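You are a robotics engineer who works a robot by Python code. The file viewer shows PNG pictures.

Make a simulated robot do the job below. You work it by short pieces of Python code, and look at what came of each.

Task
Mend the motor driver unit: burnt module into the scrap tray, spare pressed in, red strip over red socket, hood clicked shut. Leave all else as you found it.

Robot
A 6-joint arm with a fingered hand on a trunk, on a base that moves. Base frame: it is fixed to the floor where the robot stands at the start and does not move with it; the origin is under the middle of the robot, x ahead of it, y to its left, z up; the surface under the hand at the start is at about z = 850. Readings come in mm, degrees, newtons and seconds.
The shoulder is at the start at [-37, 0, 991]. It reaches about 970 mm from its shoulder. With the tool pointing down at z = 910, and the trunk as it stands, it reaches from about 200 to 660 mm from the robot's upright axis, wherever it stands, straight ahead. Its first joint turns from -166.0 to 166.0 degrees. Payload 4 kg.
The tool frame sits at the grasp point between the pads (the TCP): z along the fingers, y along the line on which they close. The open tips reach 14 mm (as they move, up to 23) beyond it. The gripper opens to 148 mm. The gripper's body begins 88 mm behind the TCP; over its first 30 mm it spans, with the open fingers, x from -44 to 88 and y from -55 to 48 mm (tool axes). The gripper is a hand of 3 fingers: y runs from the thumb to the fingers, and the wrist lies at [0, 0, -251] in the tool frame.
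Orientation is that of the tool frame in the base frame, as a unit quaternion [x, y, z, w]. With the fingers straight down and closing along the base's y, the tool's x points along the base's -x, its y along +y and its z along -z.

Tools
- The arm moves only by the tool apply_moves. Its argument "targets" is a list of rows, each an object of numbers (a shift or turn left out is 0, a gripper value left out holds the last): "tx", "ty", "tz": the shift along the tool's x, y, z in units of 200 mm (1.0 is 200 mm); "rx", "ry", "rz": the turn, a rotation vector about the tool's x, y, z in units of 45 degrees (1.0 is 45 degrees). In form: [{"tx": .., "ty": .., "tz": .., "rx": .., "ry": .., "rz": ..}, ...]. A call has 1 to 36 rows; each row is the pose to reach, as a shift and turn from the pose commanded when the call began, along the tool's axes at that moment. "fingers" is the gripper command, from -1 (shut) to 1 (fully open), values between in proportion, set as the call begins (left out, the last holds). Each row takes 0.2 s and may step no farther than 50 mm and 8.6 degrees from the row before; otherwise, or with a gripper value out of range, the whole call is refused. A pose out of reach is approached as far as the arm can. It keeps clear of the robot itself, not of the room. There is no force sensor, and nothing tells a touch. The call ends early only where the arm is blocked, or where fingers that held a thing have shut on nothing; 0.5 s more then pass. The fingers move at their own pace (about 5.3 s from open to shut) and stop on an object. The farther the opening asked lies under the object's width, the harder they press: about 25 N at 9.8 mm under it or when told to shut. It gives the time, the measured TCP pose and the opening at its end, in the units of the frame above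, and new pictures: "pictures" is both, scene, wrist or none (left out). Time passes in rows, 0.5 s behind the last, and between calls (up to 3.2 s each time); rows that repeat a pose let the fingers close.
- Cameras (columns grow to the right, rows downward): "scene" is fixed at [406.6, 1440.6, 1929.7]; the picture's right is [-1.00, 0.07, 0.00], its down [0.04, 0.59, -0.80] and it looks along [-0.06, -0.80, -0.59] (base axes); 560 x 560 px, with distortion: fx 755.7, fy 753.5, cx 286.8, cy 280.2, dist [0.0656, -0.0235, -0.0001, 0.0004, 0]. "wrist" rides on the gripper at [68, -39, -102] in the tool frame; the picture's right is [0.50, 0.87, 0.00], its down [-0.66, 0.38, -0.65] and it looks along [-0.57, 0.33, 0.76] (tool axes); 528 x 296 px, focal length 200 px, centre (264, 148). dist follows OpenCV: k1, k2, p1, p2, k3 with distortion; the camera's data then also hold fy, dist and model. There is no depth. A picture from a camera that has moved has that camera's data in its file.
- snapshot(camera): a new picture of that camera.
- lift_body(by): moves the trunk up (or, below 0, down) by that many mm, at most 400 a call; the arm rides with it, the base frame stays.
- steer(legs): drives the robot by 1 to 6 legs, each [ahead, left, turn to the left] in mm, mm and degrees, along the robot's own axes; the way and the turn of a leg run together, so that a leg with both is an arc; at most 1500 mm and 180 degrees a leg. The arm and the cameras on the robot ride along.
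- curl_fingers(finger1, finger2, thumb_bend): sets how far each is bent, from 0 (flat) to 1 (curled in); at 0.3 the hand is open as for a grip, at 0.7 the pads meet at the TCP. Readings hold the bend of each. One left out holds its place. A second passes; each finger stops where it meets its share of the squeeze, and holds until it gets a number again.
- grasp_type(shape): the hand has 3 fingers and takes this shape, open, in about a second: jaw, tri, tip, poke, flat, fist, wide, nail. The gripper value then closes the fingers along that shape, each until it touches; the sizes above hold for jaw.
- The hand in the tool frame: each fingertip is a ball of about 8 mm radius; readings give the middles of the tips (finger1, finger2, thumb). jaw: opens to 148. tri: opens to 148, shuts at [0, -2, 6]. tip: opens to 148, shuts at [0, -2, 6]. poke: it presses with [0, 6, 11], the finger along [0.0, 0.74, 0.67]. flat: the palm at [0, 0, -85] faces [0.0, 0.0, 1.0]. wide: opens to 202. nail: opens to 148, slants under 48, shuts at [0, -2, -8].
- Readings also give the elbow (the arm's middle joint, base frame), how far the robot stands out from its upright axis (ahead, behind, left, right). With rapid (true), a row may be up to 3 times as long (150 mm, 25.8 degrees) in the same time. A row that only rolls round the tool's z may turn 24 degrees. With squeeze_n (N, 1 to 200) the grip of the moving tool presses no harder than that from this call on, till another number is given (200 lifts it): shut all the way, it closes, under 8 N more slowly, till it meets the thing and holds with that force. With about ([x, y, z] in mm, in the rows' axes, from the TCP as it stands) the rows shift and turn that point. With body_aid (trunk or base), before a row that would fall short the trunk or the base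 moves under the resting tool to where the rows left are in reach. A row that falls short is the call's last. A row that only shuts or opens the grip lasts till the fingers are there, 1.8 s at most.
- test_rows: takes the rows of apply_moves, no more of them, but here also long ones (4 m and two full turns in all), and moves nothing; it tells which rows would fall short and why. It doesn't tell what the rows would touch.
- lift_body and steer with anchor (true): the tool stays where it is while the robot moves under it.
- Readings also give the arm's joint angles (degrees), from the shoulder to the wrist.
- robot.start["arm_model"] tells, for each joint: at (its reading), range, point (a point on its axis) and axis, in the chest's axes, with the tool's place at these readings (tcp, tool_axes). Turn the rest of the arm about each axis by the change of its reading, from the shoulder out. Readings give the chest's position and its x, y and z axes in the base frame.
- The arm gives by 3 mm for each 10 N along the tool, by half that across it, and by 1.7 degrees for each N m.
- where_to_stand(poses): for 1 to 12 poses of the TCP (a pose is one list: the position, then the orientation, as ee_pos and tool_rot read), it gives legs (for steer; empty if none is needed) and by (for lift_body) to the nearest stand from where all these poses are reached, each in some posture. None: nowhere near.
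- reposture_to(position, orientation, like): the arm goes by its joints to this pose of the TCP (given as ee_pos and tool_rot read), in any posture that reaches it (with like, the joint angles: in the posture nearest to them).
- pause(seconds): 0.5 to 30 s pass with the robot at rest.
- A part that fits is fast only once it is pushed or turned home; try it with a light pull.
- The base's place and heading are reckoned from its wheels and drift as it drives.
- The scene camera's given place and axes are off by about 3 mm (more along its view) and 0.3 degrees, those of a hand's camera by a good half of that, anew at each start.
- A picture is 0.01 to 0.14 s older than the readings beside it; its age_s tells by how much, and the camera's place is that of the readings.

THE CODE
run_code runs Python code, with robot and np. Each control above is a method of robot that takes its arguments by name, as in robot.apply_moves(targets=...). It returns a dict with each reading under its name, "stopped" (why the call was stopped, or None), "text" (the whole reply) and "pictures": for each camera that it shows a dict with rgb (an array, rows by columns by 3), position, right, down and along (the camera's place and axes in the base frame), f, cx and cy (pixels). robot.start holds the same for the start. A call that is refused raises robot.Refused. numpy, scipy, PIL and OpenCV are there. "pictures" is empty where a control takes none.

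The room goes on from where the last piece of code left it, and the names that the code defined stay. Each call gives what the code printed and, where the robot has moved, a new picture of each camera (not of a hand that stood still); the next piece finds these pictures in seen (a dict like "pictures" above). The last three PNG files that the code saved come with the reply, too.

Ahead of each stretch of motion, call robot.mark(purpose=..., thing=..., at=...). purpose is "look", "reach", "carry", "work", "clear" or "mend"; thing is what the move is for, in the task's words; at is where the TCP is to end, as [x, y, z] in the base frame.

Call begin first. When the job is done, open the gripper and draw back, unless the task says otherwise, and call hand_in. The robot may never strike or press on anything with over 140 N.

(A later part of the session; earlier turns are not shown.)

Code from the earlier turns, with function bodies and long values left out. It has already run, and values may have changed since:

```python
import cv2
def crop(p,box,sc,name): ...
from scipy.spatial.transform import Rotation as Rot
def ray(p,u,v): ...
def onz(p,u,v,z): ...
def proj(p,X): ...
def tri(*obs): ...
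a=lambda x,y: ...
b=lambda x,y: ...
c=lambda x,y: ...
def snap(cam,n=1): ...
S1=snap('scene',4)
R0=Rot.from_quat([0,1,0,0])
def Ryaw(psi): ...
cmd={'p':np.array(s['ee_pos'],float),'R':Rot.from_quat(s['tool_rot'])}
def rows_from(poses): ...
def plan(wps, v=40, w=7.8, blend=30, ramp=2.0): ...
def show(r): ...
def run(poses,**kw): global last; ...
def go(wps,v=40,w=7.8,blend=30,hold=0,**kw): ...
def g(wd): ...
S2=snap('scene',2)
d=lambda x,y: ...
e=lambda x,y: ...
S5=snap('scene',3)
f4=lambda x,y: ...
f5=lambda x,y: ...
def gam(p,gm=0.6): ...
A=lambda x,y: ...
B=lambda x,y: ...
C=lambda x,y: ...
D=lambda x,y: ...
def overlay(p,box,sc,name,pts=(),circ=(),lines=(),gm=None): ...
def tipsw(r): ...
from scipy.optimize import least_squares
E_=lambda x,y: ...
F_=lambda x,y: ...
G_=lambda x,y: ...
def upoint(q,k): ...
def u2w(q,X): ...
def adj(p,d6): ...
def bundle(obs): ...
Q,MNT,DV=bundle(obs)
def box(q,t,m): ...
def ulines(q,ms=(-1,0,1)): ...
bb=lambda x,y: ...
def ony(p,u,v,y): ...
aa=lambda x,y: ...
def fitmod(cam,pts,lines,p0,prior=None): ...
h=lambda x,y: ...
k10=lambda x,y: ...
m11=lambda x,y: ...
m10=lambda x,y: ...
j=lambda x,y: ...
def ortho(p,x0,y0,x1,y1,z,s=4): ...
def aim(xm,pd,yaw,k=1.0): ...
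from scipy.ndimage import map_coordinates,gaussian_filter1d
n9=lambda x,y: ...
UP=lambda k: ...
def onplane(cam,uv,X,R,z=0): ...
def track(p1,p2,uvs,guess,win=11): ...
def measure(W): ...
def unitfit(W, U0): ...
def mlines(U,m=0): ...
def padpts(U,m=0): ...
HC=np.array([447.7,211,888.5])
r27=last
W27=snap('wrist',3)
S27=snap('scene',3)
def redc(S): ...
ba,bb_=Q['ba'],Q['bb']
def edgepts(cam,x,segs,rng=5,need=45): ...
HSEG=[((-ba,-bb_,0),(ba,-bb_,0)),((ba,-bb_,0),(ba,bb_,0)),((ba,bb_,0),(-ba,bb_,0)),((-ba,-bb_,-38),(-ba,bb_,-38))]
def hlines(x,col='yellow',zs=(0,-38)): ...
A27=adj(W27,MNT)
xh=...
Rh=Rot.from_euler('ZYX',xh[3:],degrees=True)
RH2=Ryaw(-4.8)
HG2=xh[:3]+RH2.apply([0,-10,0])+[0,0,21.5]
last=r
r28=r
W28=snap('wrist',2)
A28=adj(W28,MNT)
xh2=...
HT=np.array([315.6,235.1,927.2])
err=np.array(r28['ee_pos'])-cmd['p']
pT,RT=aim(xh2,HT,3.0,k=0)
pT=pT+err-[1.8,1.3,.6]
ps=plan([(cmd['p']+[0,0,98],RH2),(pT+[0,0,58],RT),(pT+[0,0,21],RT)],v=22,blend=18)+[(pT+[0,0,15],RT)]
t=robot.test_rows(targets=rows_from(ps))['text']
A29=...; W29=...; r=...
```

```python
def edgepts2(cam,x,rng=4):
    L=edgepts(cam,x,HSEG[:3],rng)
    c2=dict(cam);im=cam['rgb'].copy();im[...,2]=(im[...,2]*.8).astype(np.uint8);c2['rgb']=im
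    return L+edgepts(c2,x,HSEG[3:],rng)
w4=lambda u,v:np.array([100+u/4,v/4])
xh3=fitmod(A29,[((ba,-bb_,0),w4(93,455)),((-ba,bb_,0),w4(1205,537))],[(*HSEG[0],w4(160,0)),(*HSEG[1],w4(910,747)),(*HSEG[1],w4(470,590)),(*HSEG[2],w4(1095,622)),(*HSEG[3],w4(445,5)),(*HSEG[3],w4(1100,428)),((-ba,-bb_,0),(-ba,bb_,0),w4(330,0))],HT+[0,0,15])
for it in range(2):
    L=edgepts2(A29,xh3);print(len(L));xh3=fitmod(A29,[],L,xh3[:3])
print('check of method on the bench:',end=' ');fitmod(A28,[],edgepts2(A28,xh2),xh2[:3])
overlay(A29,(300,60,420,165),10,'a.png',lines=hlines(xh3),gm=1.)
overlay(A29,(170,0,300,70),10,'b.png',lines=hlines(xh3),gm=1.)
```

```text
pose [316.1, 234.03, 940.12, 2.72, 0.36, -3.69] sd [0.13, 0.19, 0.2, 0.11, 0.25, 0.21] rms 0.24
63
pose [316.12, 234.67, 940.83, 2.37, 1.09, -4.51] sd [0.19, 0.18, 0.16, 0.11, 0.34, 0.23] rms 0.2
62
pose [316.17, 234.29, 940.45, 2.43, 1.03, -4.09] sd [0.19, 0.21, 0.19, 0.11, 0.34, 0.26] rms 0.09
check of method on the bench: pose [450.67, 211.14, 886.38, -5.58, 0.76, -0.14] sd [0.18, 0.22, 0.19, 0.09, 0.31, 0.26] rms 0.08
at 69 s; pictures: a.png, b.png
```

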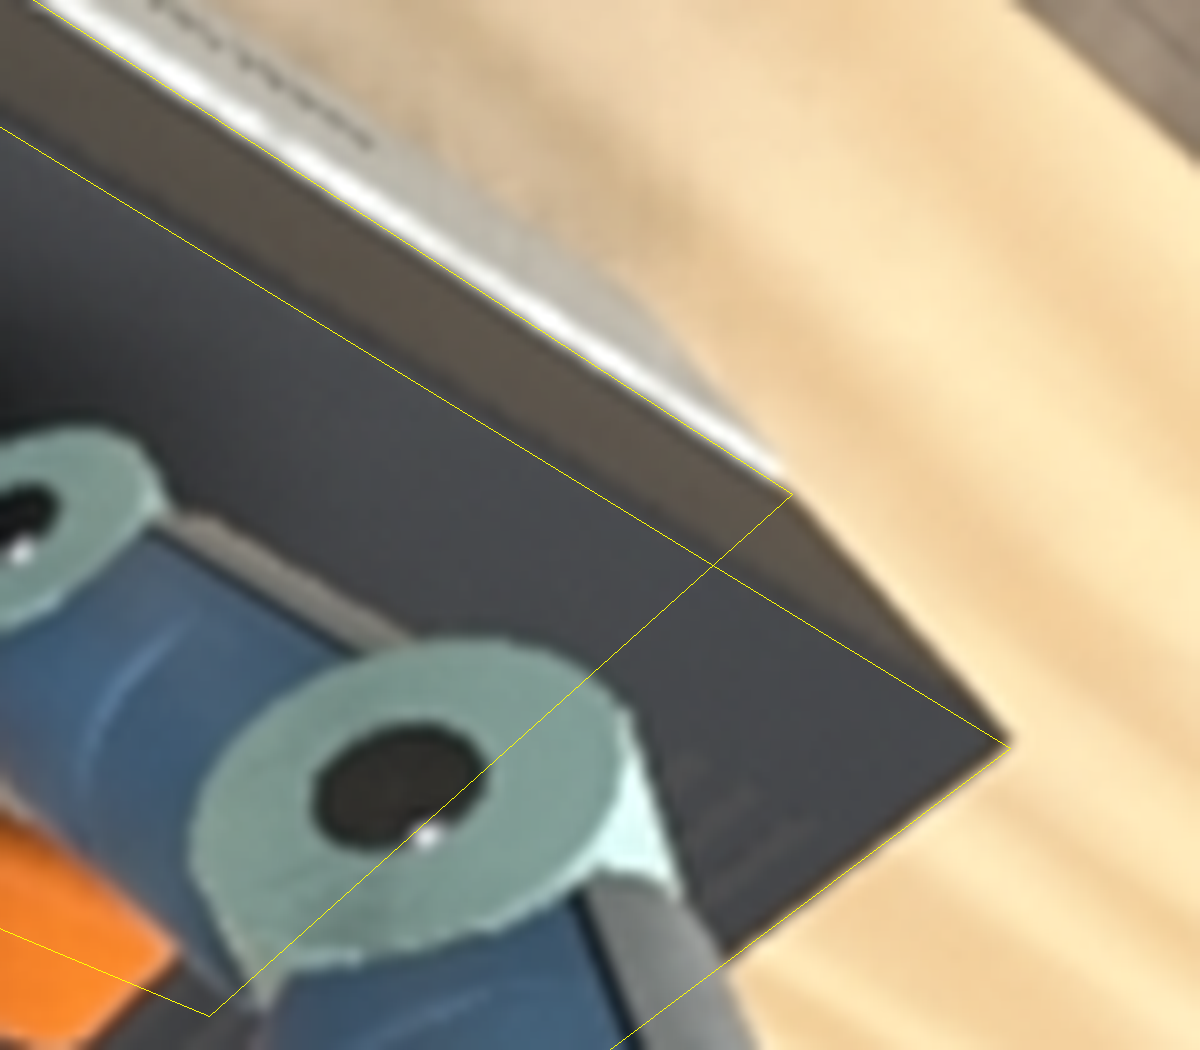

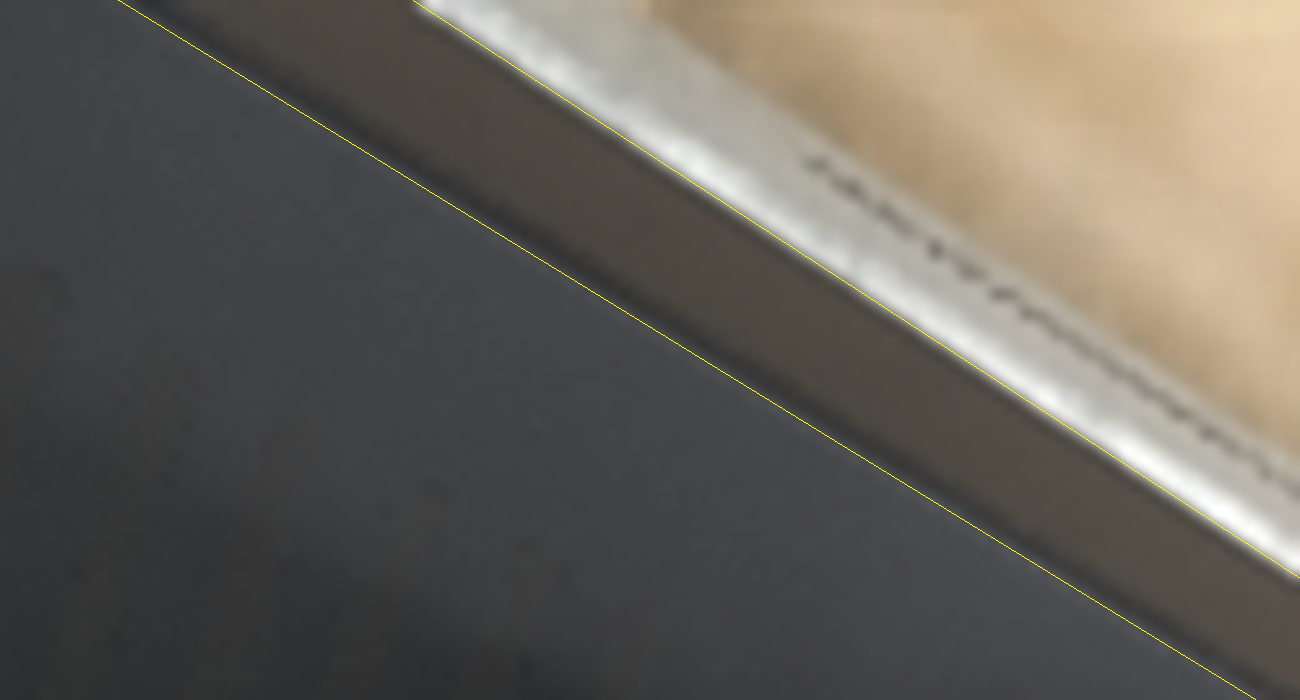

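```python
wa=lambda u,v:np.array([300+u/10,60+v/10]);wb=lambda u,v:np.array([170+u/10,v/10])
top=((-ba,-bb_,-38),(-ba,bb_,-38));ver=((-ba,bb_,-38),(-ba,bb_,-77))
xb=fitmod(A29,[],[(*top,wa(85,0)),(*top,wa(770,460)),(*top,wb(480,0)),(*top,wb(1300,535)),(*ver,wa(645,298)),(*ver,wa(720,388)),(*ver,wa(785,465))],HT,prior=lambda x:[x[4]*3,x[5]*3,(x[2]-927.2)*.5,(x[3]-3)*1.5,(x[0]-315.6)*.4,(x[1]-235.1)*.4])
def hoodfit(cam,x):
    for it in range(3):
        L=edgepts2(cam,x);R=Rot.from_euler('ZYX',x[3:],degrees=True)
        L+=edgepts(cam,x,[((-ba,bb_,-3),(-ba,bb_,-33))],3)[::2]
        im=cam['rgb'].astype(float);ch=im[...,0]-im[...,2];X1,X2=np.array([-ba,-bb_,0]),np.array([-ba,bb_,0])
        u1,u2=proj(cam,R.apply([X1,X2])+x[:3]);t=(u2-u1)/np.linalg.norm(u2-u1);n=np.array([t[1],-t[0]])
        for f_ in np.linspace(.15,.85,20):
            uv=proj(cam,R.apply(X1+f_*(X2-X1))+x[:3])[0]
            if uv[1]<7: continue
            P=uv+np.outer(np.arange(-5,5.01,.1),n);gr_=gaussian_filter1d(map_coordinates(ch,[P[:,1]-.5,P[:,0]-.5],order=1),8,order=1);i=20+np.argmax(gr_[20:-25])
            if 20<i<74:L.append((X1,X2,P[i]))
        import io,contextlib
        with contextlib.redirect_stdout(io.StringIO()) as f_: x=fitmod(cam,[],L,x[:3])
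    print(len(L),f_.getvalue().strip());return x
_=hoodfit(A28,xh2);xh3=hoodfit(A29,np.array([316.1,234.03,940.12,2.72,.36,-3.69]))
pT,RT=aim(xh3,xb[:3],xb[3]);print(pT,(RT*R0.inv()).as_euler('ZYX',degrees=True))
if np.linalg.norm(pT+[0,0,10]-cmd['p'])<8:
    r=go([(pT+[0,0,10],RT)],v=3,w=2);r30=last;W30=snap('wrist',3);S30=snap('scene',3);A30=adj(W30,MNT)
    xh4=hoodfit(A30,np.r_[xb[:3]+[0,0,10],3,0,0])
    overlay(A30,(170,0,420,165),5.4,'a.png',lines=hlines(xh4)+hlines(xb,'red',(-38,-77)));crop(S30,(245,275,325,390),10,'b.png')
```

```text
pose [315.49, 235.29, 927.3, 2.96, 0.03, 0.01] sd [0.16, 0.78, 0.66, 0.1, 0.11, 0.12] rms 0.26
95 pose [450.15, 210.91, 886.25, -5.51, -0.12, 0.24] sd [0.04, 0.21, 0.19, 0.06, 0.09, 0.22] rms 0.17
94 pose [315.3, 234.38, 940.73, 2.56, -0.34, -4.05] sd [0.06, 0.16, 0.16, 0.05, 0.09, 0.19] rms 0.27
[314.3 222.7 949.7] [4.1 0.3 4.1]
stopped None t 70.4 pos [315.8, 223.7, 960.4] cmd [314.3 222.7 959.7] rot(zyx) [3.56, 0.1, 4.25] w 19.3 bend [0.65, 0.65, 0.6]
  tips [[14.0, 6.0, 9.5], [-12.7, 4.4, 9.2], [0.5, -24.7, 4.5]] joints [-51.6, 11.0, 0.0, 114.6, -7.0, 45.5, -37.9] base [66.9, -120.4, -0.3] chest [2.8, -116.6, 1071.7]
93 pose [315.47, 233.88, 936.93, 3.07, -0.27, -0.4] sd [0.06, 0.17, 0.2, 0.05, 0.09, 0.21] rms 0.21
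at 70 s; pictures: scene, wrist, a.png, b.png
```

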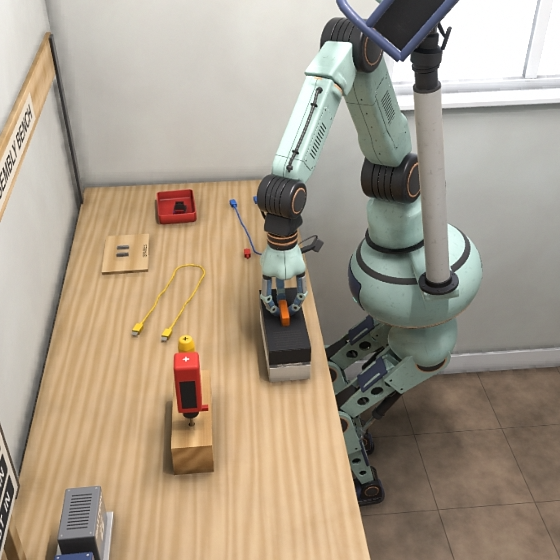

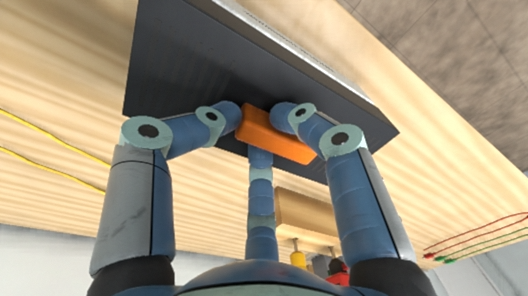

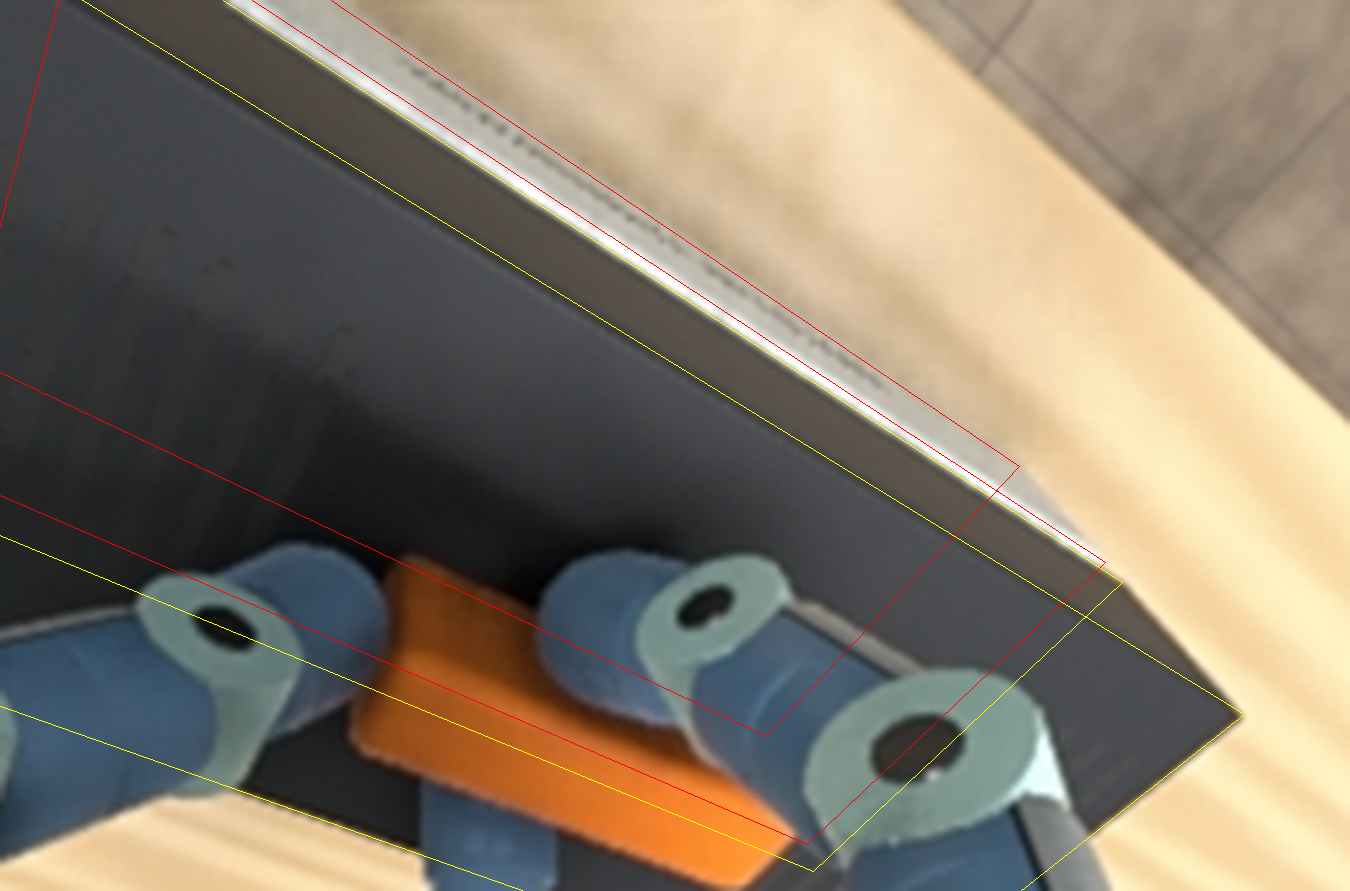

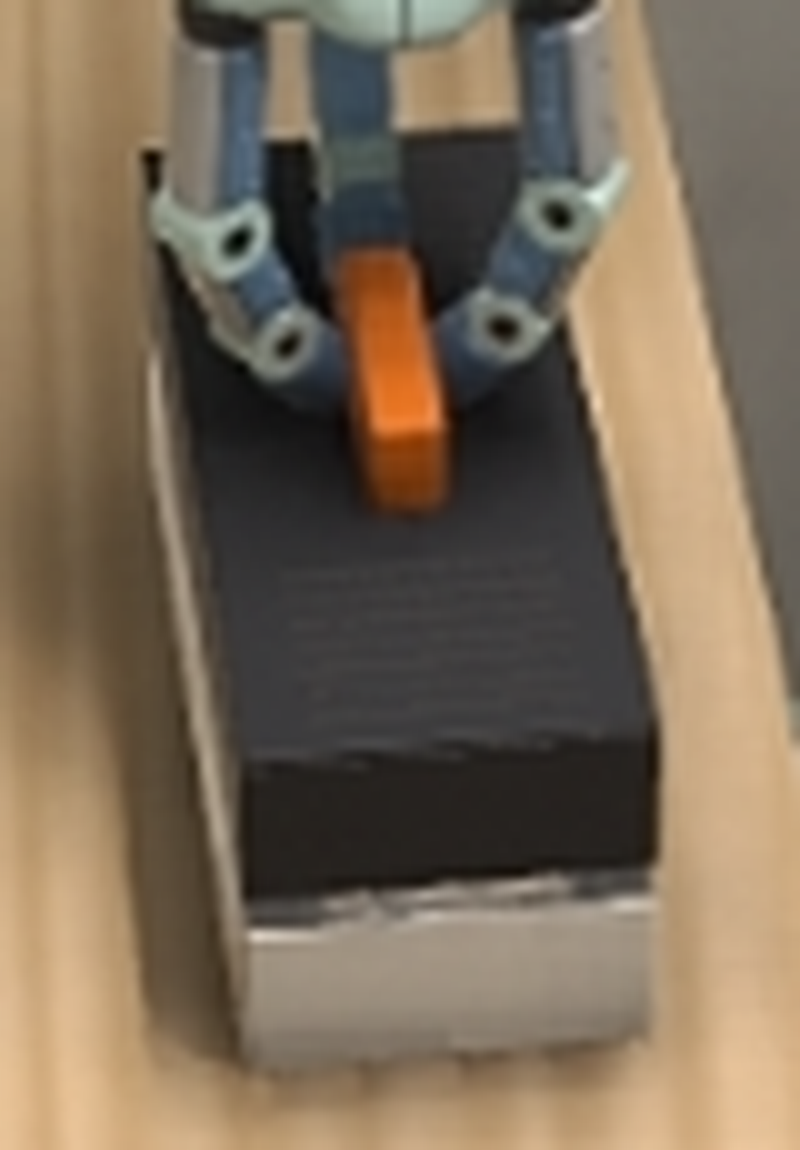

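```python
def vedge(S,c0,c1,v0,v1,sg):
    a_=S['rgb'][:,c0:c1,0].astype(float).mean(1);vv=np.arange(v0,v1,.05);pr=np.interp(vv,np.arange(560)+.5,a_);return vv[np.argmax(sg*gaussian_filter1d(pr,14,order=1))]
def sedges(S): return np.array([vedge(S,287,295,284,298,-1),vedge(S,272,277,358,372,1),vedge(S,302,308,356,370,1)])
print('scene edges seated',sedges(S1).round(2).tolist(),'now',sedges(S30).round(2).tolist())
X=np.array([300,135,927.]);print('far edge px per mm y,z',(proj(S1,X+[0,1,0])-proj(S1,X))[0,1],(proj(S1,X+[0,0,1])-proj(S1,X))[0,1])
pT,RT=aim(xh4,[315.5,235.1,927.2],3.0);print(pT)
robot.mark(purpose='work',thing='hood',at=pT.tolist())
r=run([(pT+[0,0,z],RT) for z in(8.5,6.5,4,2)]);r31=last;W31=snap('wrist',3);S31=snap('scene',3);A31=adj(W31,MNT)
xh5=hoodfit(A31,np.r_[xb[:3]+[0,0,3],3,0,0]);print(sedges(S31).round(2).tolist())
overlay(A31,(170,0,420,165),5.4,'a.png',lines=hlines(xb,'red',(-38,)));crop(S31,(245,275,325,390),10,'b.png')
```

```text
scene edges seated [291.3, 367.8, 364.9] now [287.75, 367.85, 364.9]
far edge px per mm y,z 0.27715244368550884 -0.3629642177257324
[314.4 223.7 949.9]
stopped None t 71.4 pos [316.8, 223.9, 953.4] cmd [314.4 223.7 951.9] rot(zyx) [3.57, 0.32, 4.6] w 18.8 bend [0.65, 0.65, 0.6]
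  tips [[14.0, 6.0, 9.5], [-12.7, 4.4, 9.2], [0.5, -24.7, 4.5]] joints [-51.2, 11.6, 0.0, 115.0, -6.0, 44.3, -38.9] base [66.9, -120.4, -0.3] chest [2.8, -116.7, 1071.7]
93 pose [315.62, 235.37, 929.39, 3.04, 0.19, 0.09] sd [0.06, 0.17, 0.2, 0.05, 0.09, 0.21] rms 0.21
[290.35, 367.55, 365.0]
at 71 s; pictures: scene, wrist, a.png, b.png
```

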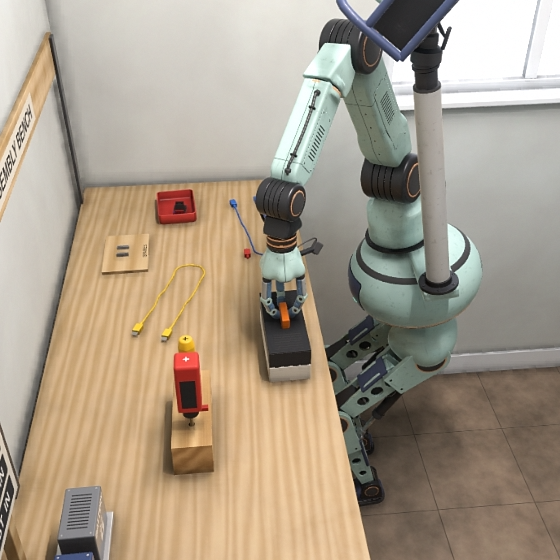

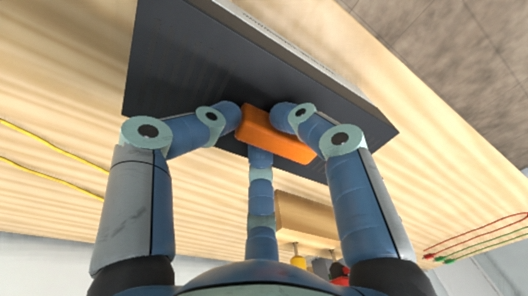

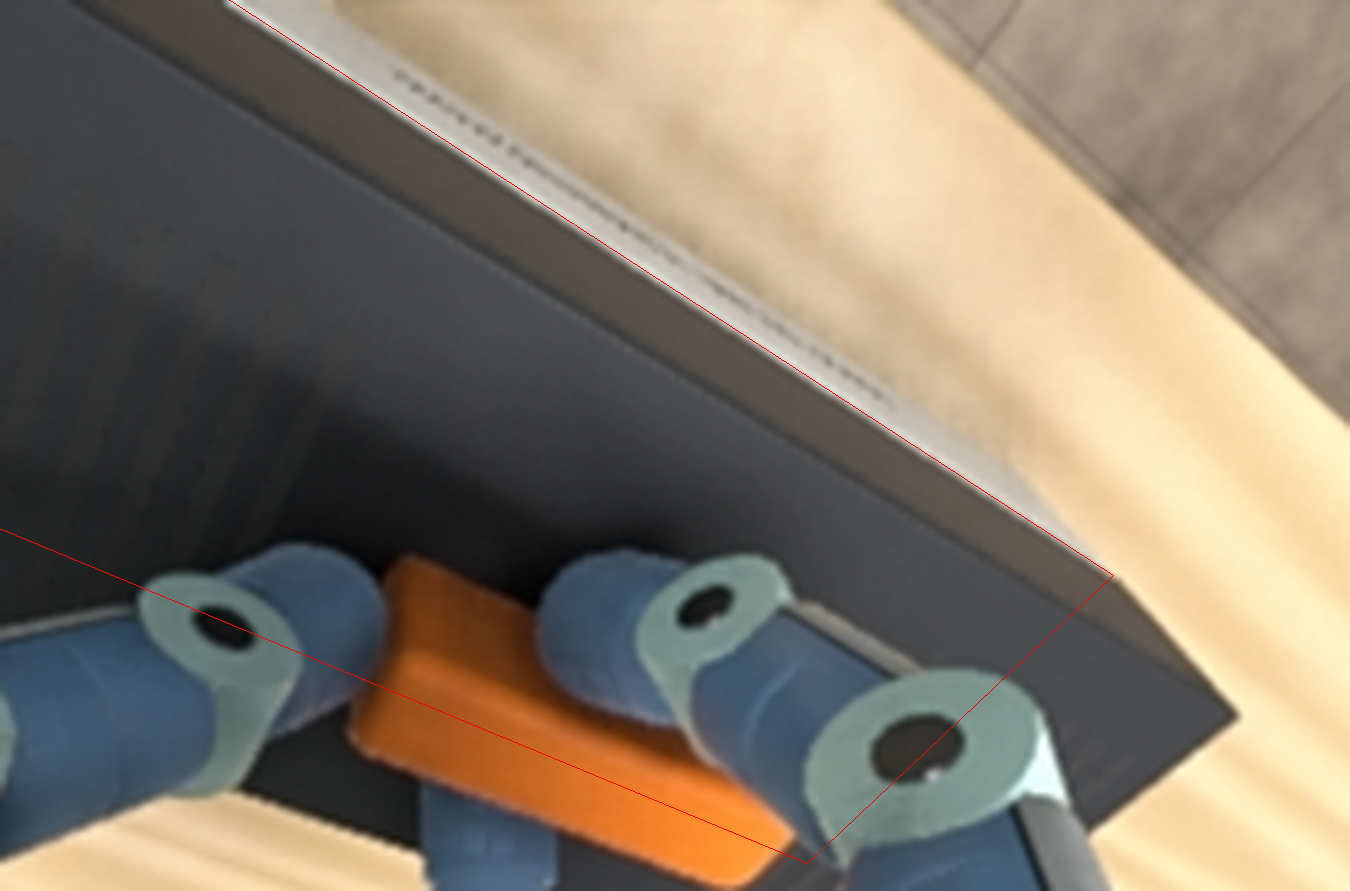

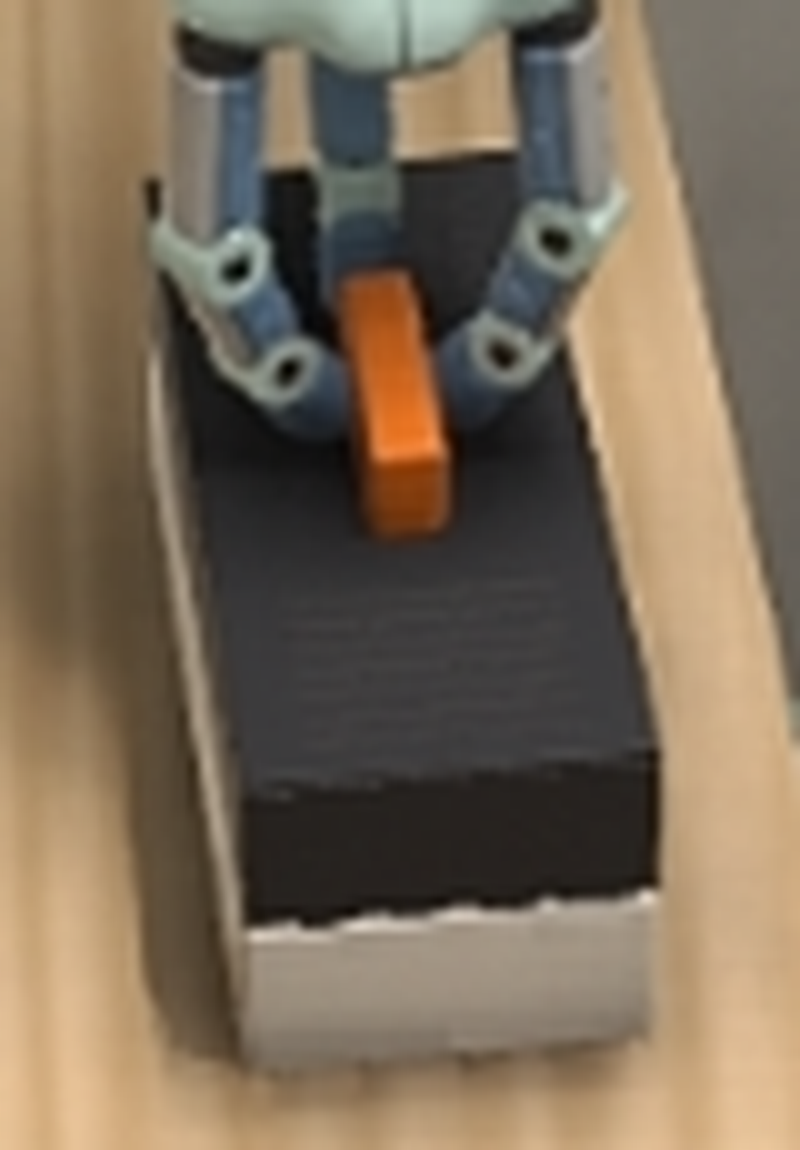

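```python
r=run([(pT+[0,0,z],RT) for z in(0,-2,-4,-6,-7.5)]);r32=last;W32=snap('wrist',3);S32=snap('scene',3);A32=adj(W32,MNT)
xh6=hoodfit(A32,np.r_[xb[:3],3,0,0]);print(sedges(S32).round(2).tolist(),'seated',sedges(S1).round(2).tolist())
overlay(A32,(170,0,420,165),5.4,'a.png')
crop(np.hstack([S['rgb'][280:390,252:320] for S in(S2,S31,S32)]),(0,0,204,110),8,'b.png')
```

```text
stopped None t 72.6 pos [317.6, 225.1, 949.6] cmd [314.4 223.7 942.4] rot(zyx) [3.45, 0.32, 4.6] w 18.8 bend [0.65, 0.66, 0.63]
  tips [[13.8, 5.4, 8.9], [-12.7, 4.4, 9.2], [-0.1, -24.9, 7.3]] joints [-51.1, 12.0, 0.0, 115.1, -6.2, 43.7, -38.8] base [66.9, -120.4, -0.3] chest [2.1, -117.5, 1072.9]
94 pose [317.18, 235.85, 929.63, 2.99, -0.27, 0.31] sd [0.06, 0.15, 0.17, 0.05, 0.09, 0.19] rms 0.2
[291.4, 367.5, 364.9] seated [291.3, 367.8, 364.9]
at 73 s; pictures: scene, wrist, a.png, b.png
```

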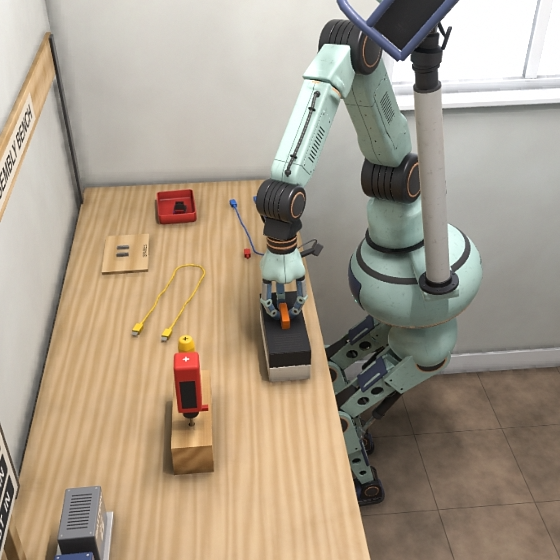

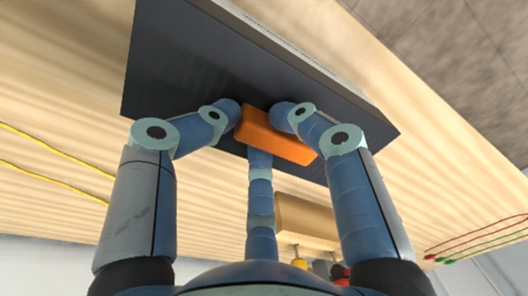

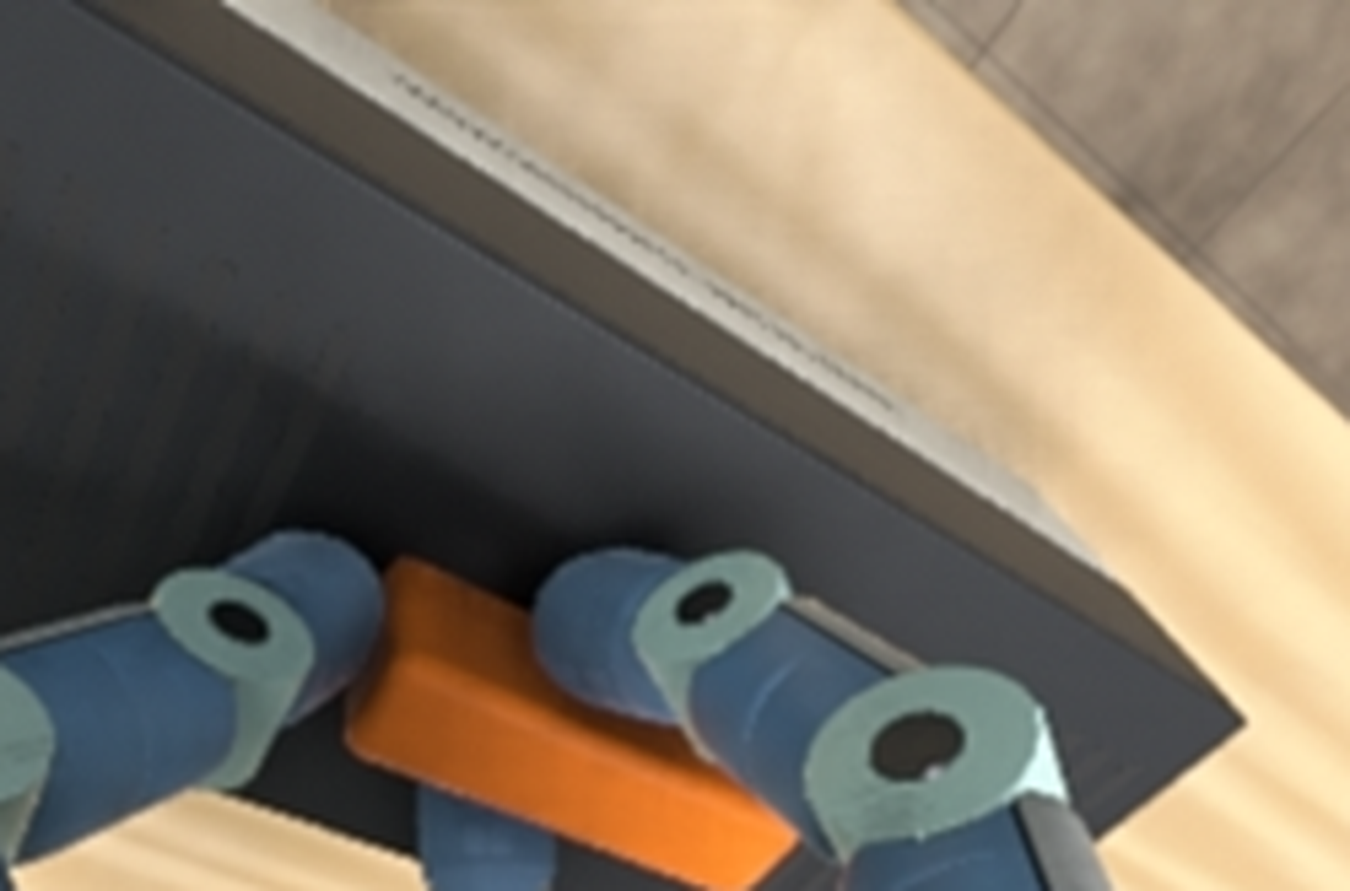

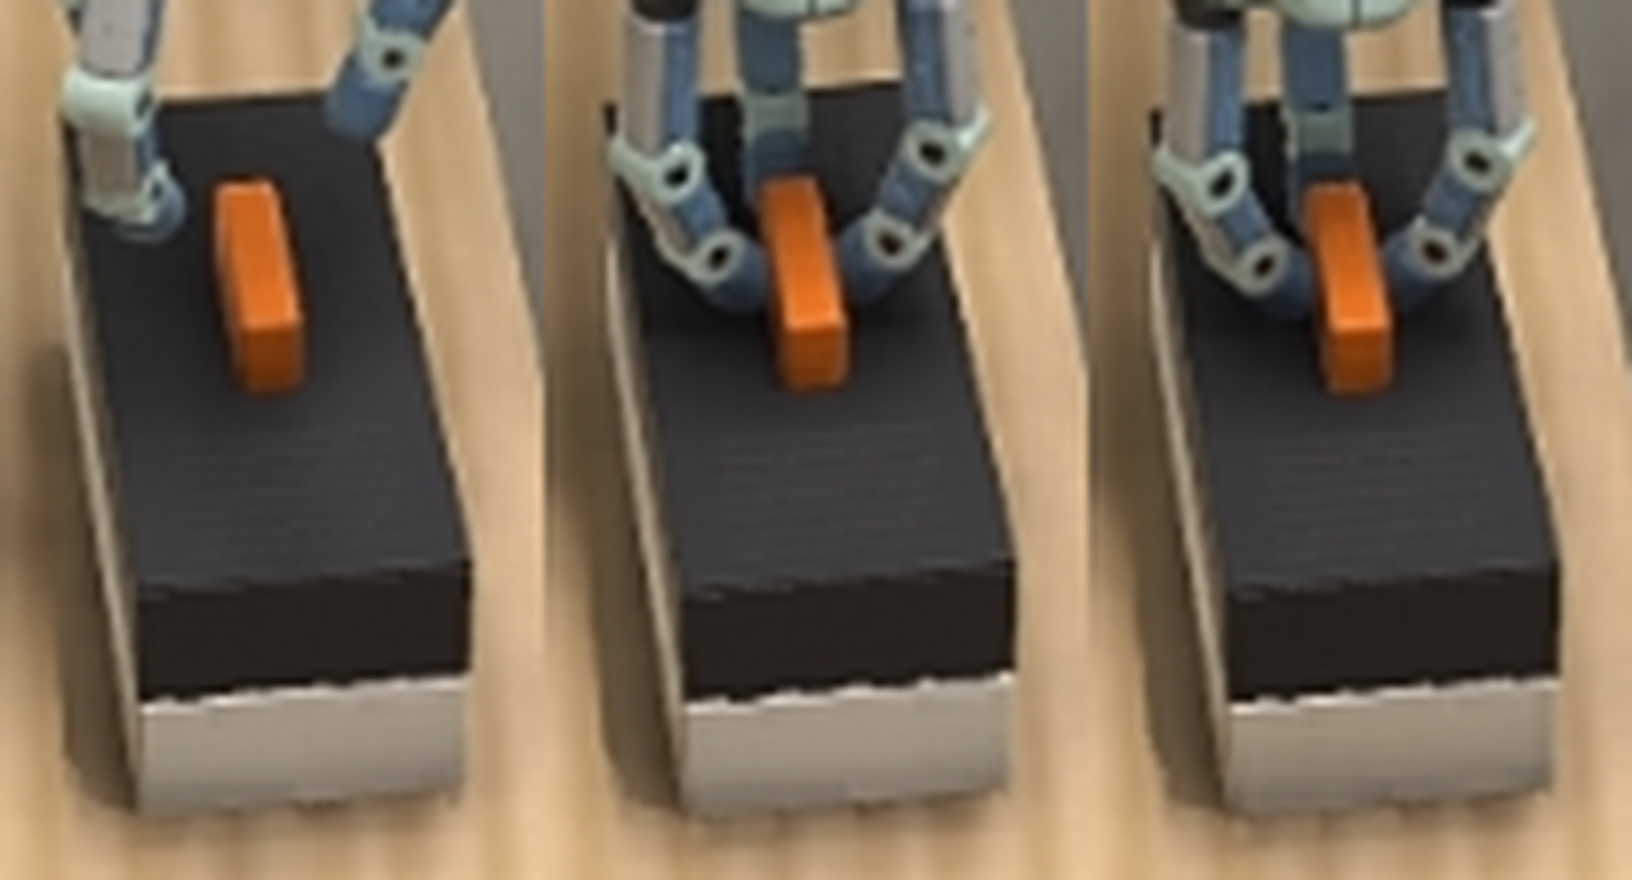

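```python
def hcheck():
    W=snap('wrist',3);S=snap('scene',4);Aw=adj(W,MNT);x=hoodfit(Aw,np.r_[xb[:3],3,0,0])
    print('hand over hood',round(last['ee_pos'][2]-x[2],2),'pull mm',round(cmd['p'][2]+1.0-(927.2+last['ee_pos'][2]-x[2]),2),'scene',sedges(S).round(2).tolist());return W,S
r=run([(pT+[0,0,z],RT) for z in(-5,-3,-1.5)]);W33,S33=hcheck()
```

```text
stopped None t 73.7 pos [314.5, 225.1, 951.5] cmd [314.4 223.7 948.4] rot(zyx) [3.57, 0.43, 4.6] w 19.4 bend [0.65, 0.66, 0.59]
  tips [[13.8, 5.4, 8.9], [-12.8, 3.8, 9.5], [0.3, -26.5, 4.9]] joints [-51.1, 11.9, 0.0, 115.2, -6.0, 43.7, -38.9] base [66.9, -120.4, -0.3] chest [2.1, -117.4, 1071.6]
93 pose [317.13, 235.83, 929.63, 2.98, -0.28, 0.38] sd [0.06, 0.18, 0.19, 0.05, 0.09, 0.21] rms 0.21
hand over hood 21.87 pull mm 0.34 scene [291.4, 367.6, 364.9]
at 74 s; pictures: scene, wrist
```

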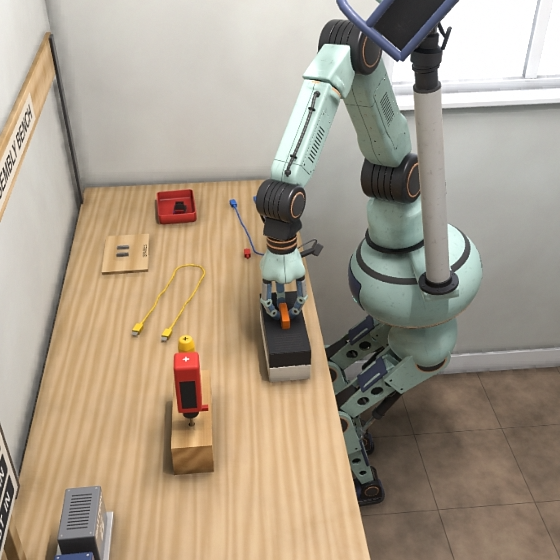

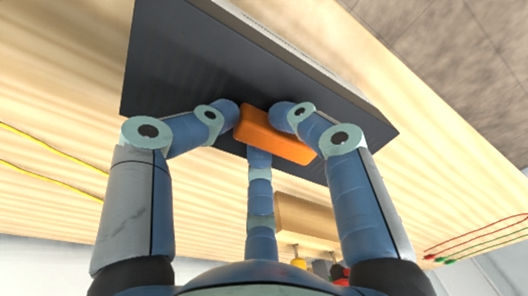

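```python
r=run([(pT+[0,0,z],RT) for z in(0,1.0)]);W34,S34=hcheck()
def relpose(Wr,Wn,z=850.):
    # true camera motion from the bench top's grain
    Ar,An=adj(Wr,MNT),adj(Wn,MNT)
    def prep(W):
        im=W['rgb'].astype(np.float32);gq=np.log(im[...,2]+5);m=((im[...,0]>150)&(im[...,0]>im[...,2]+35)).astype(np.uint8)
        return cv2.GaussianBlur(gq,(0,0),1.)-cv2.GaussianBlur(gq,(0,0),3.5),cv2.erode(m,np.ones((15,15),np.uint8)).astype(float)
    (g1,m1),(g2,m2)=prep(Wr),prep(Wn)
    xx,yy=np.meshgrid(np.arange(240,720,2.),np.arange(-60,620,3.));X=np.c_[xx.ravel(),yy.ravel(),np.full(xx.size,z)];X=X[~((X[:,0]>450)&(X[:,1]>330))]
    sm=lambda im,uv,o=1:map_coordinates(im,[uv[:,1]-.5,uv[:,0]-.5],order=o)
    X=X[(sm(m1,proj(Ar,X))>.99)&(sm(m2,proj(An,X))>.99)];ref=sm(g1,proj(Ar,X),3)
    so=least_squares(lambda d_:sm(g2,proj(adj(An,d_),X),3)-ref,np.zeros(6),diff_step=None,x_scale=[1,1,1,.2,.2,.2],loss='soft_l1',f_scale=.01)
    return adj(An,so.x),so.fun.std()/ref.std(),len(X)
for nm,W,dz in(('30',W30,10),('31',W31,2),('32',W32,1),('33',W33,1),('34',W34,1)):
    cam,q_,n_=relpose(W29,W);print(nm,round(q_,2),n_,end=' ');hoodfit(cam,np.r_[xb[:3]+[0,0,dz],3,0,0])
crop(np.hstack([S['rgb'][280:390,252:320] for S in(S2,S31,S34)]),(0,0,204,110),8,'b.png')
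```

```text
stopped None t 74.6 pos [316.1, 224.9, 952.9] cmd [314.4 223.7 950.9] rot(zyx) [3.58, 0.55, 4.49] w 19.0 bend [0.65, 0.66, 0.63]
  tips [[13.8, 5.4, 8.9], [-12.8, 3.8, 9.5], [-0.4, -26.5, 7.9]] joints [-51.2, 11.8, 0.0, 115.0, -6.2, 44.1, -38.8] base [66.9, -120.4, -0.3] chest [2.2, -117.4, 1071.6]
94 pose [314.74, 234.57, 928.94, 2.94, -0.34, 0.27] sd [0.06, 0.16, 0.17, 0.05, 0.09, 0.19] rms 0.19
hand over hood 23.96 pull mm 0.75 scene [291.4, 367.6, 364.9]
30 0.16 13113 93 pose [316.05, 234.79, 936.44, 3.09, -0.21, -0.45] sd [0.06, 0.17, 0.2, 0.05, 0.09, 0.21] rms 0.22
31 0.14 12348 94 pose [315.72, 236.09, 930.36, 2.95, 0.11, -0.58] sd [0.06, 0.15, 0.17, 0.05, 0.09, 0.18] rms 0.29
32 0.17 11969 94 pose [315.51, 234.82, 928.15, 2.97, -0.28, 0.32] sd [0.06, 0.15, 0.17, 0.05, 0.09, 0.19] rms 0.2
33 0.15 12142 93 pose [315.53, 234.8, 927.99, 2.97, -0.29, 0.43] sd [0.06, 0.18, 0.2, 0.05, 0.09, 0.21] rms 0.21
34 0.17 12133 94 pose [315.46, 234.9, 928.19, 2.93, -0.34, 0.21] sd [0.06, 0.16, 0.17, 0.05, 0.09, 0.19] rms 0.19
at 75 s; pictures: scene, wrist, b.png
```

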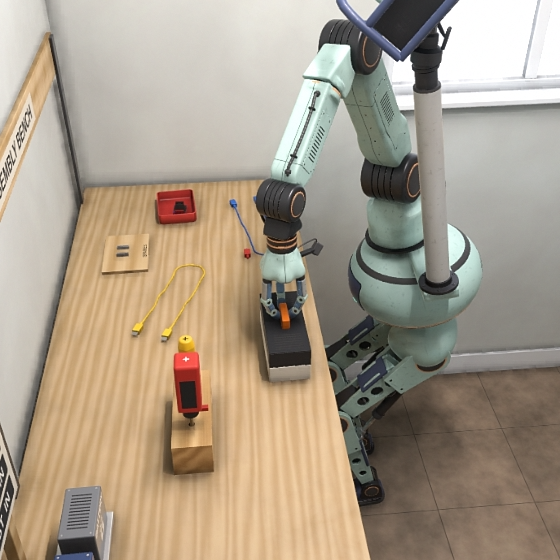

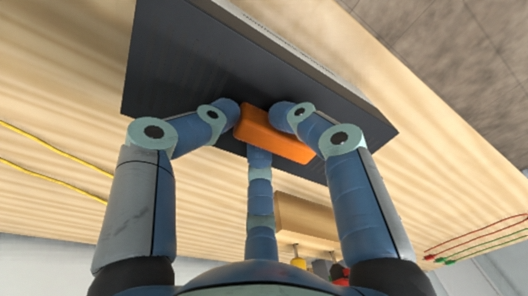

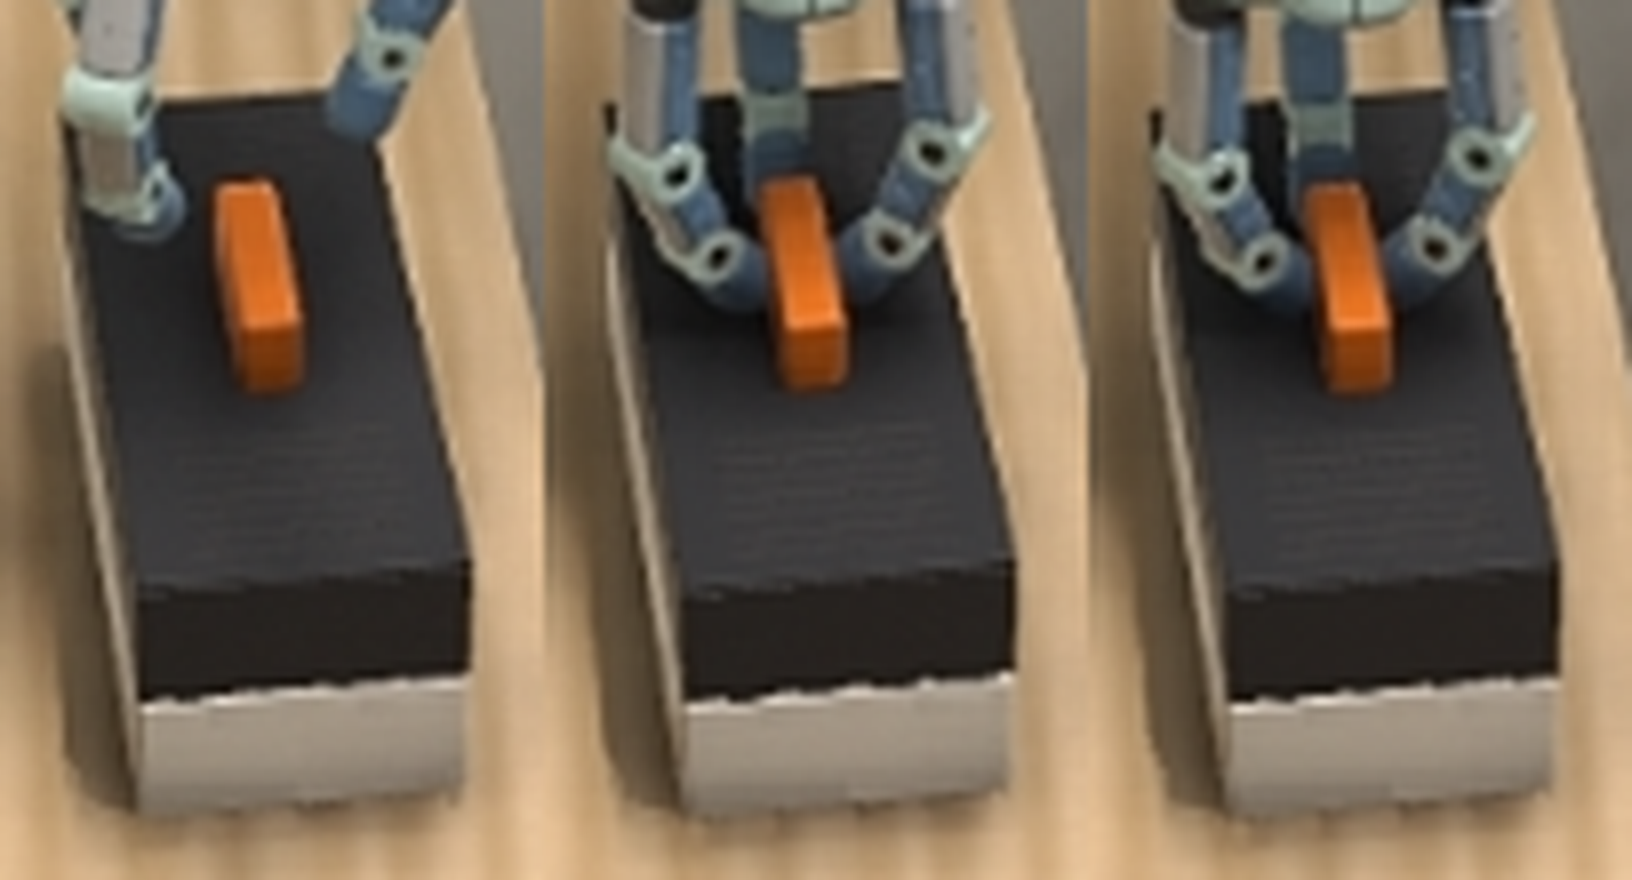

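```python
r=run([(pT+[0,0,z],RT) for z in(2,3.0)]);W35,S35=hcheck()
for nm,W in(('31',W31),('33',W33),('34',W34),('35',W35)):
    cam,q_,n_=relpose(W29,W);print(nm,'cam',cam['position'].round(2).tolist(),end=' ');hoodfit(cam,np.r_[xb[:3]+[0,0,1],3,0,0])
```

```text
stopped None t 75.1 pos [316.1, 224.6, 952.8] cmd [314.4 223.7 952.9] rot(zyx) [3.58, 0.55, 4.49] w 18.8 bend [0.65, 0.66, 0.62]
  tips [[13.8, 5.4, 8.9], [-13.2, 4.2, 8.6], [0.1, -25.5, 6.7]] joints [-51.2, 11.8, 0.0, 115.1, -6.1, 44.1, -38.8] base [66.9, -120.4, -0.3] chest [2.4, -117.4, 1071.6]
94 pose [314.71, 234.74, 929.11, 2.97, -0.32, 0.19] sd [0.06, 0.15, 0.17, 0.05, 0.09, 0.19] rms 0.24
hand over hood 23.69 pull mm 3.02 scene [291.4, 367.6, 364.9]
31 cam [252.13, 173.03, 1051.74] 94 pose [315.72, 236.09, 930.34, 2.95, 0.11, -0.57] sd [0.06, 0.15, 0.17, 0.05, 0.09, 0.18] rms 0.29
33 cam [251.83, 173.04, 1048.5] 93 pose [315.53, 234.8, 927.99, 2.97, -0.29, 0.43] sd [0.06, 0.18, 0.2, 0.05, 0.09, 0.21] rms 0.21
34 cam [251.8, 173.1, 1049.84] 94 pose [315.46, 234.9, 928.19, 2.93, -0.34, 0.21] sd [0.06, 0.16, 0.17, 0.05, 0.09, 0.19] rms 0.19
35 cam [251.85, 172.69, 1049.74] 94 pose [315.49, 234.98, 928.28, 2.95, -0.3, 0.09] sd [0.06, 0.15, 0.17, 0.05, 0.09, 0.19] rms 0.24
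at 75 s; pictures: scene, wrist
```

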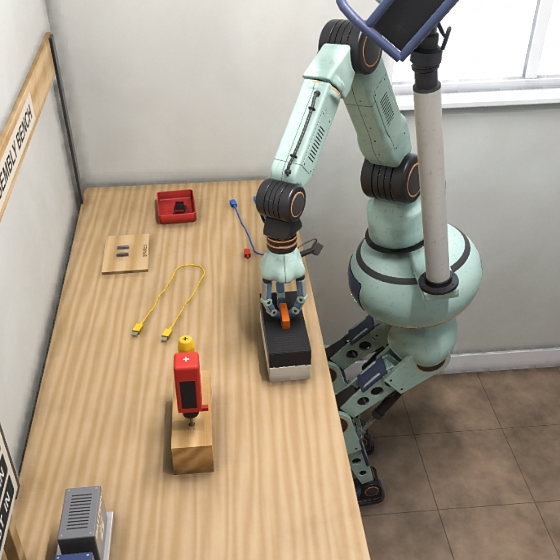

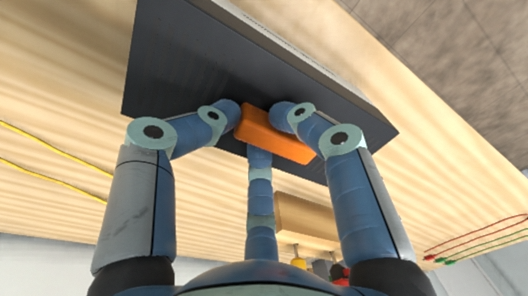

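```python
def shift(Wa,Wb,box):
    a_,b_=[cv2.cvtColor(W['rgb'],cv2.COLOR_RGB2GRAY).astype(np.float32) for W in(Wa,Wb)]
    x0,y0,x1,y1=box;M=np.array([[1,0,x0],[0,1,y0]],np.float32)
    _,M=cv2.findTransformECC(a_[y0:y1,x0:x1].copy(),b_,M,cv2.MOTION_TRANSLATION,(3,100,1e-6),None,3);return [round(float(M[0,2]-x0),2),round(float(M[1,2]-y0),2)]
for nm,W,cz in(('30',W30,959.7),('31',W31,951.9),('32',W32,942.4),('33',W33,948.4),('34',W34,950.9),('35',W35,952.9)):
    cam,_,_=relpose(W29,W)
    print(nm,'cam-cmd',round(cam['position'][2]-cz,2),'f1 distal',shift(W30,W,(292,105,310,120)),'f1 mid',shift(W30,W,(328,129,352,148)),'handle end',shift(W30,W,(296,150,314,169)))
for nm,S in(('31',S31),('32',S32),('35',S35)):
    print(nm,'handle',shift(S2,S,(279,318,293,332)),'near end',shift(S2,S,(264,346,316,372)),'base foot',shift(S2,S,(264,372,316,386)))
```

```text
30 cam-cmd 98.68 f1 distal [-0.02, 0.01] f1 mid [0.01, 0.02] handle end [-0.09, 0.01]
31 cam-cmd 99.84 f1 distal [-0.06, -0.02] f1 mid [-0.0, -0.01] handle end [-0.24, -0.04]
32 cam-cmd 105.67 f1 distal [-0.37, -0.74] f1 mid [-0.04, -0.48] handle end [-0.1, 1.23]
33 cam-cmd 100.1 f1 distal [-0.84, -0.94] f1 mid [-0.3, -0.69] handle end [-0.85, 0.69]
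34 cam-cmd 98.94 f1 distal [-1.08, -0.7] f1 mid [-0.66, -0.51] handle end [-1.34, -0.42]
35 cam-cmd 96.84 f1 distal [-0.87, -0.57] f1 mid [-0.57, -0.38] handle end [-0.98, -0.11]
31 handle [0.1, 0.1] near end [0.2, 0.08] base foot [0.14, 0.07]
32 handle [0.22, 0.45] near end [0.2, 0.15] base foot [-0.06, -0.6]
35 handle [0.27, 0.45] near end [0.22, 0.16] base foot [0.13, 0.01]
at 75 s; pictures: none, as the robot has not moved
```

```python
robot.mark(purpose='clear',thing='hood',at=[310,205,1060])
r=run([(pT+[0,0,.5],RT)]*5,fingers=g(56))
r=go([(pT+[0,0,45],RT),((310,205,1060),Ryaw(3))],v=22,blend=20,fingers=1)
W36=snap('wrist',2);S36=snap('scene',4)
crop(np.hstack([S1['rgb'][170:560,20:370],S36['rgb'][170:560,20:370]]),(0,0,700,390),2.3,'a.png')
crop(np.hstack([S['rgb'][280:390,252:320] for S in(S2,S36)]),(0,0,136,110),9,'b.png')
crop(gam(S36,.8),(95,175,215,280),9,'c.png')
print(sedges(S36).round(2).tolist(),sedges(S1).round(2).tolist(),shift(S2,S36,(279,318,293,332)),shift(S2,S36,(264,346,316,372)))
```

```text
stopped None t 76.5 pos [315.5, 225.1, 951.2] cmd [314.4 223.7 950.4] rot(zyx) [3.57, 0.43, 4.6] w 55.8 bend [0.55, 0.55, 0.55]
  tips [[32.4, 17.9, 6.0], [-32.3, 18.0, 6.7], [0.3, -36.2, 5.1]] joints [-51.2, 11.9, 0.0, 115.1, -6.1, 43.8, -38.9] base [66.9, -120.4, -0.3] chest [2.2, -117.3, 1071.7]
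stopped None t 78.3 pos [311.3, 206.1, 1061.3] cmd [ 310.  205. 1060.] rot(zyx) [2.52, -0.35, 0.11] w 147.8 bend [0.3, 0.3, 0.3]
  tips [[71.2, 41.3, 5.8], [-70.9, 41.5, 5.9], [0.4, -81.8, 5.7]] joints [-54.5, 3.3, 0.0, 106.9, -9.2, 64.1, -34.6] base [66.9, -120.4, -0.3] chest [2.2, -117.1, 1071.7]
[291.4, 367.6, 364.9] [291.3, 367.8, 364.9] [0.16, 0.27] [0.25, 0.13]
at 78 s; pictures: scene, wrist, a.png, b.png, c.png
```

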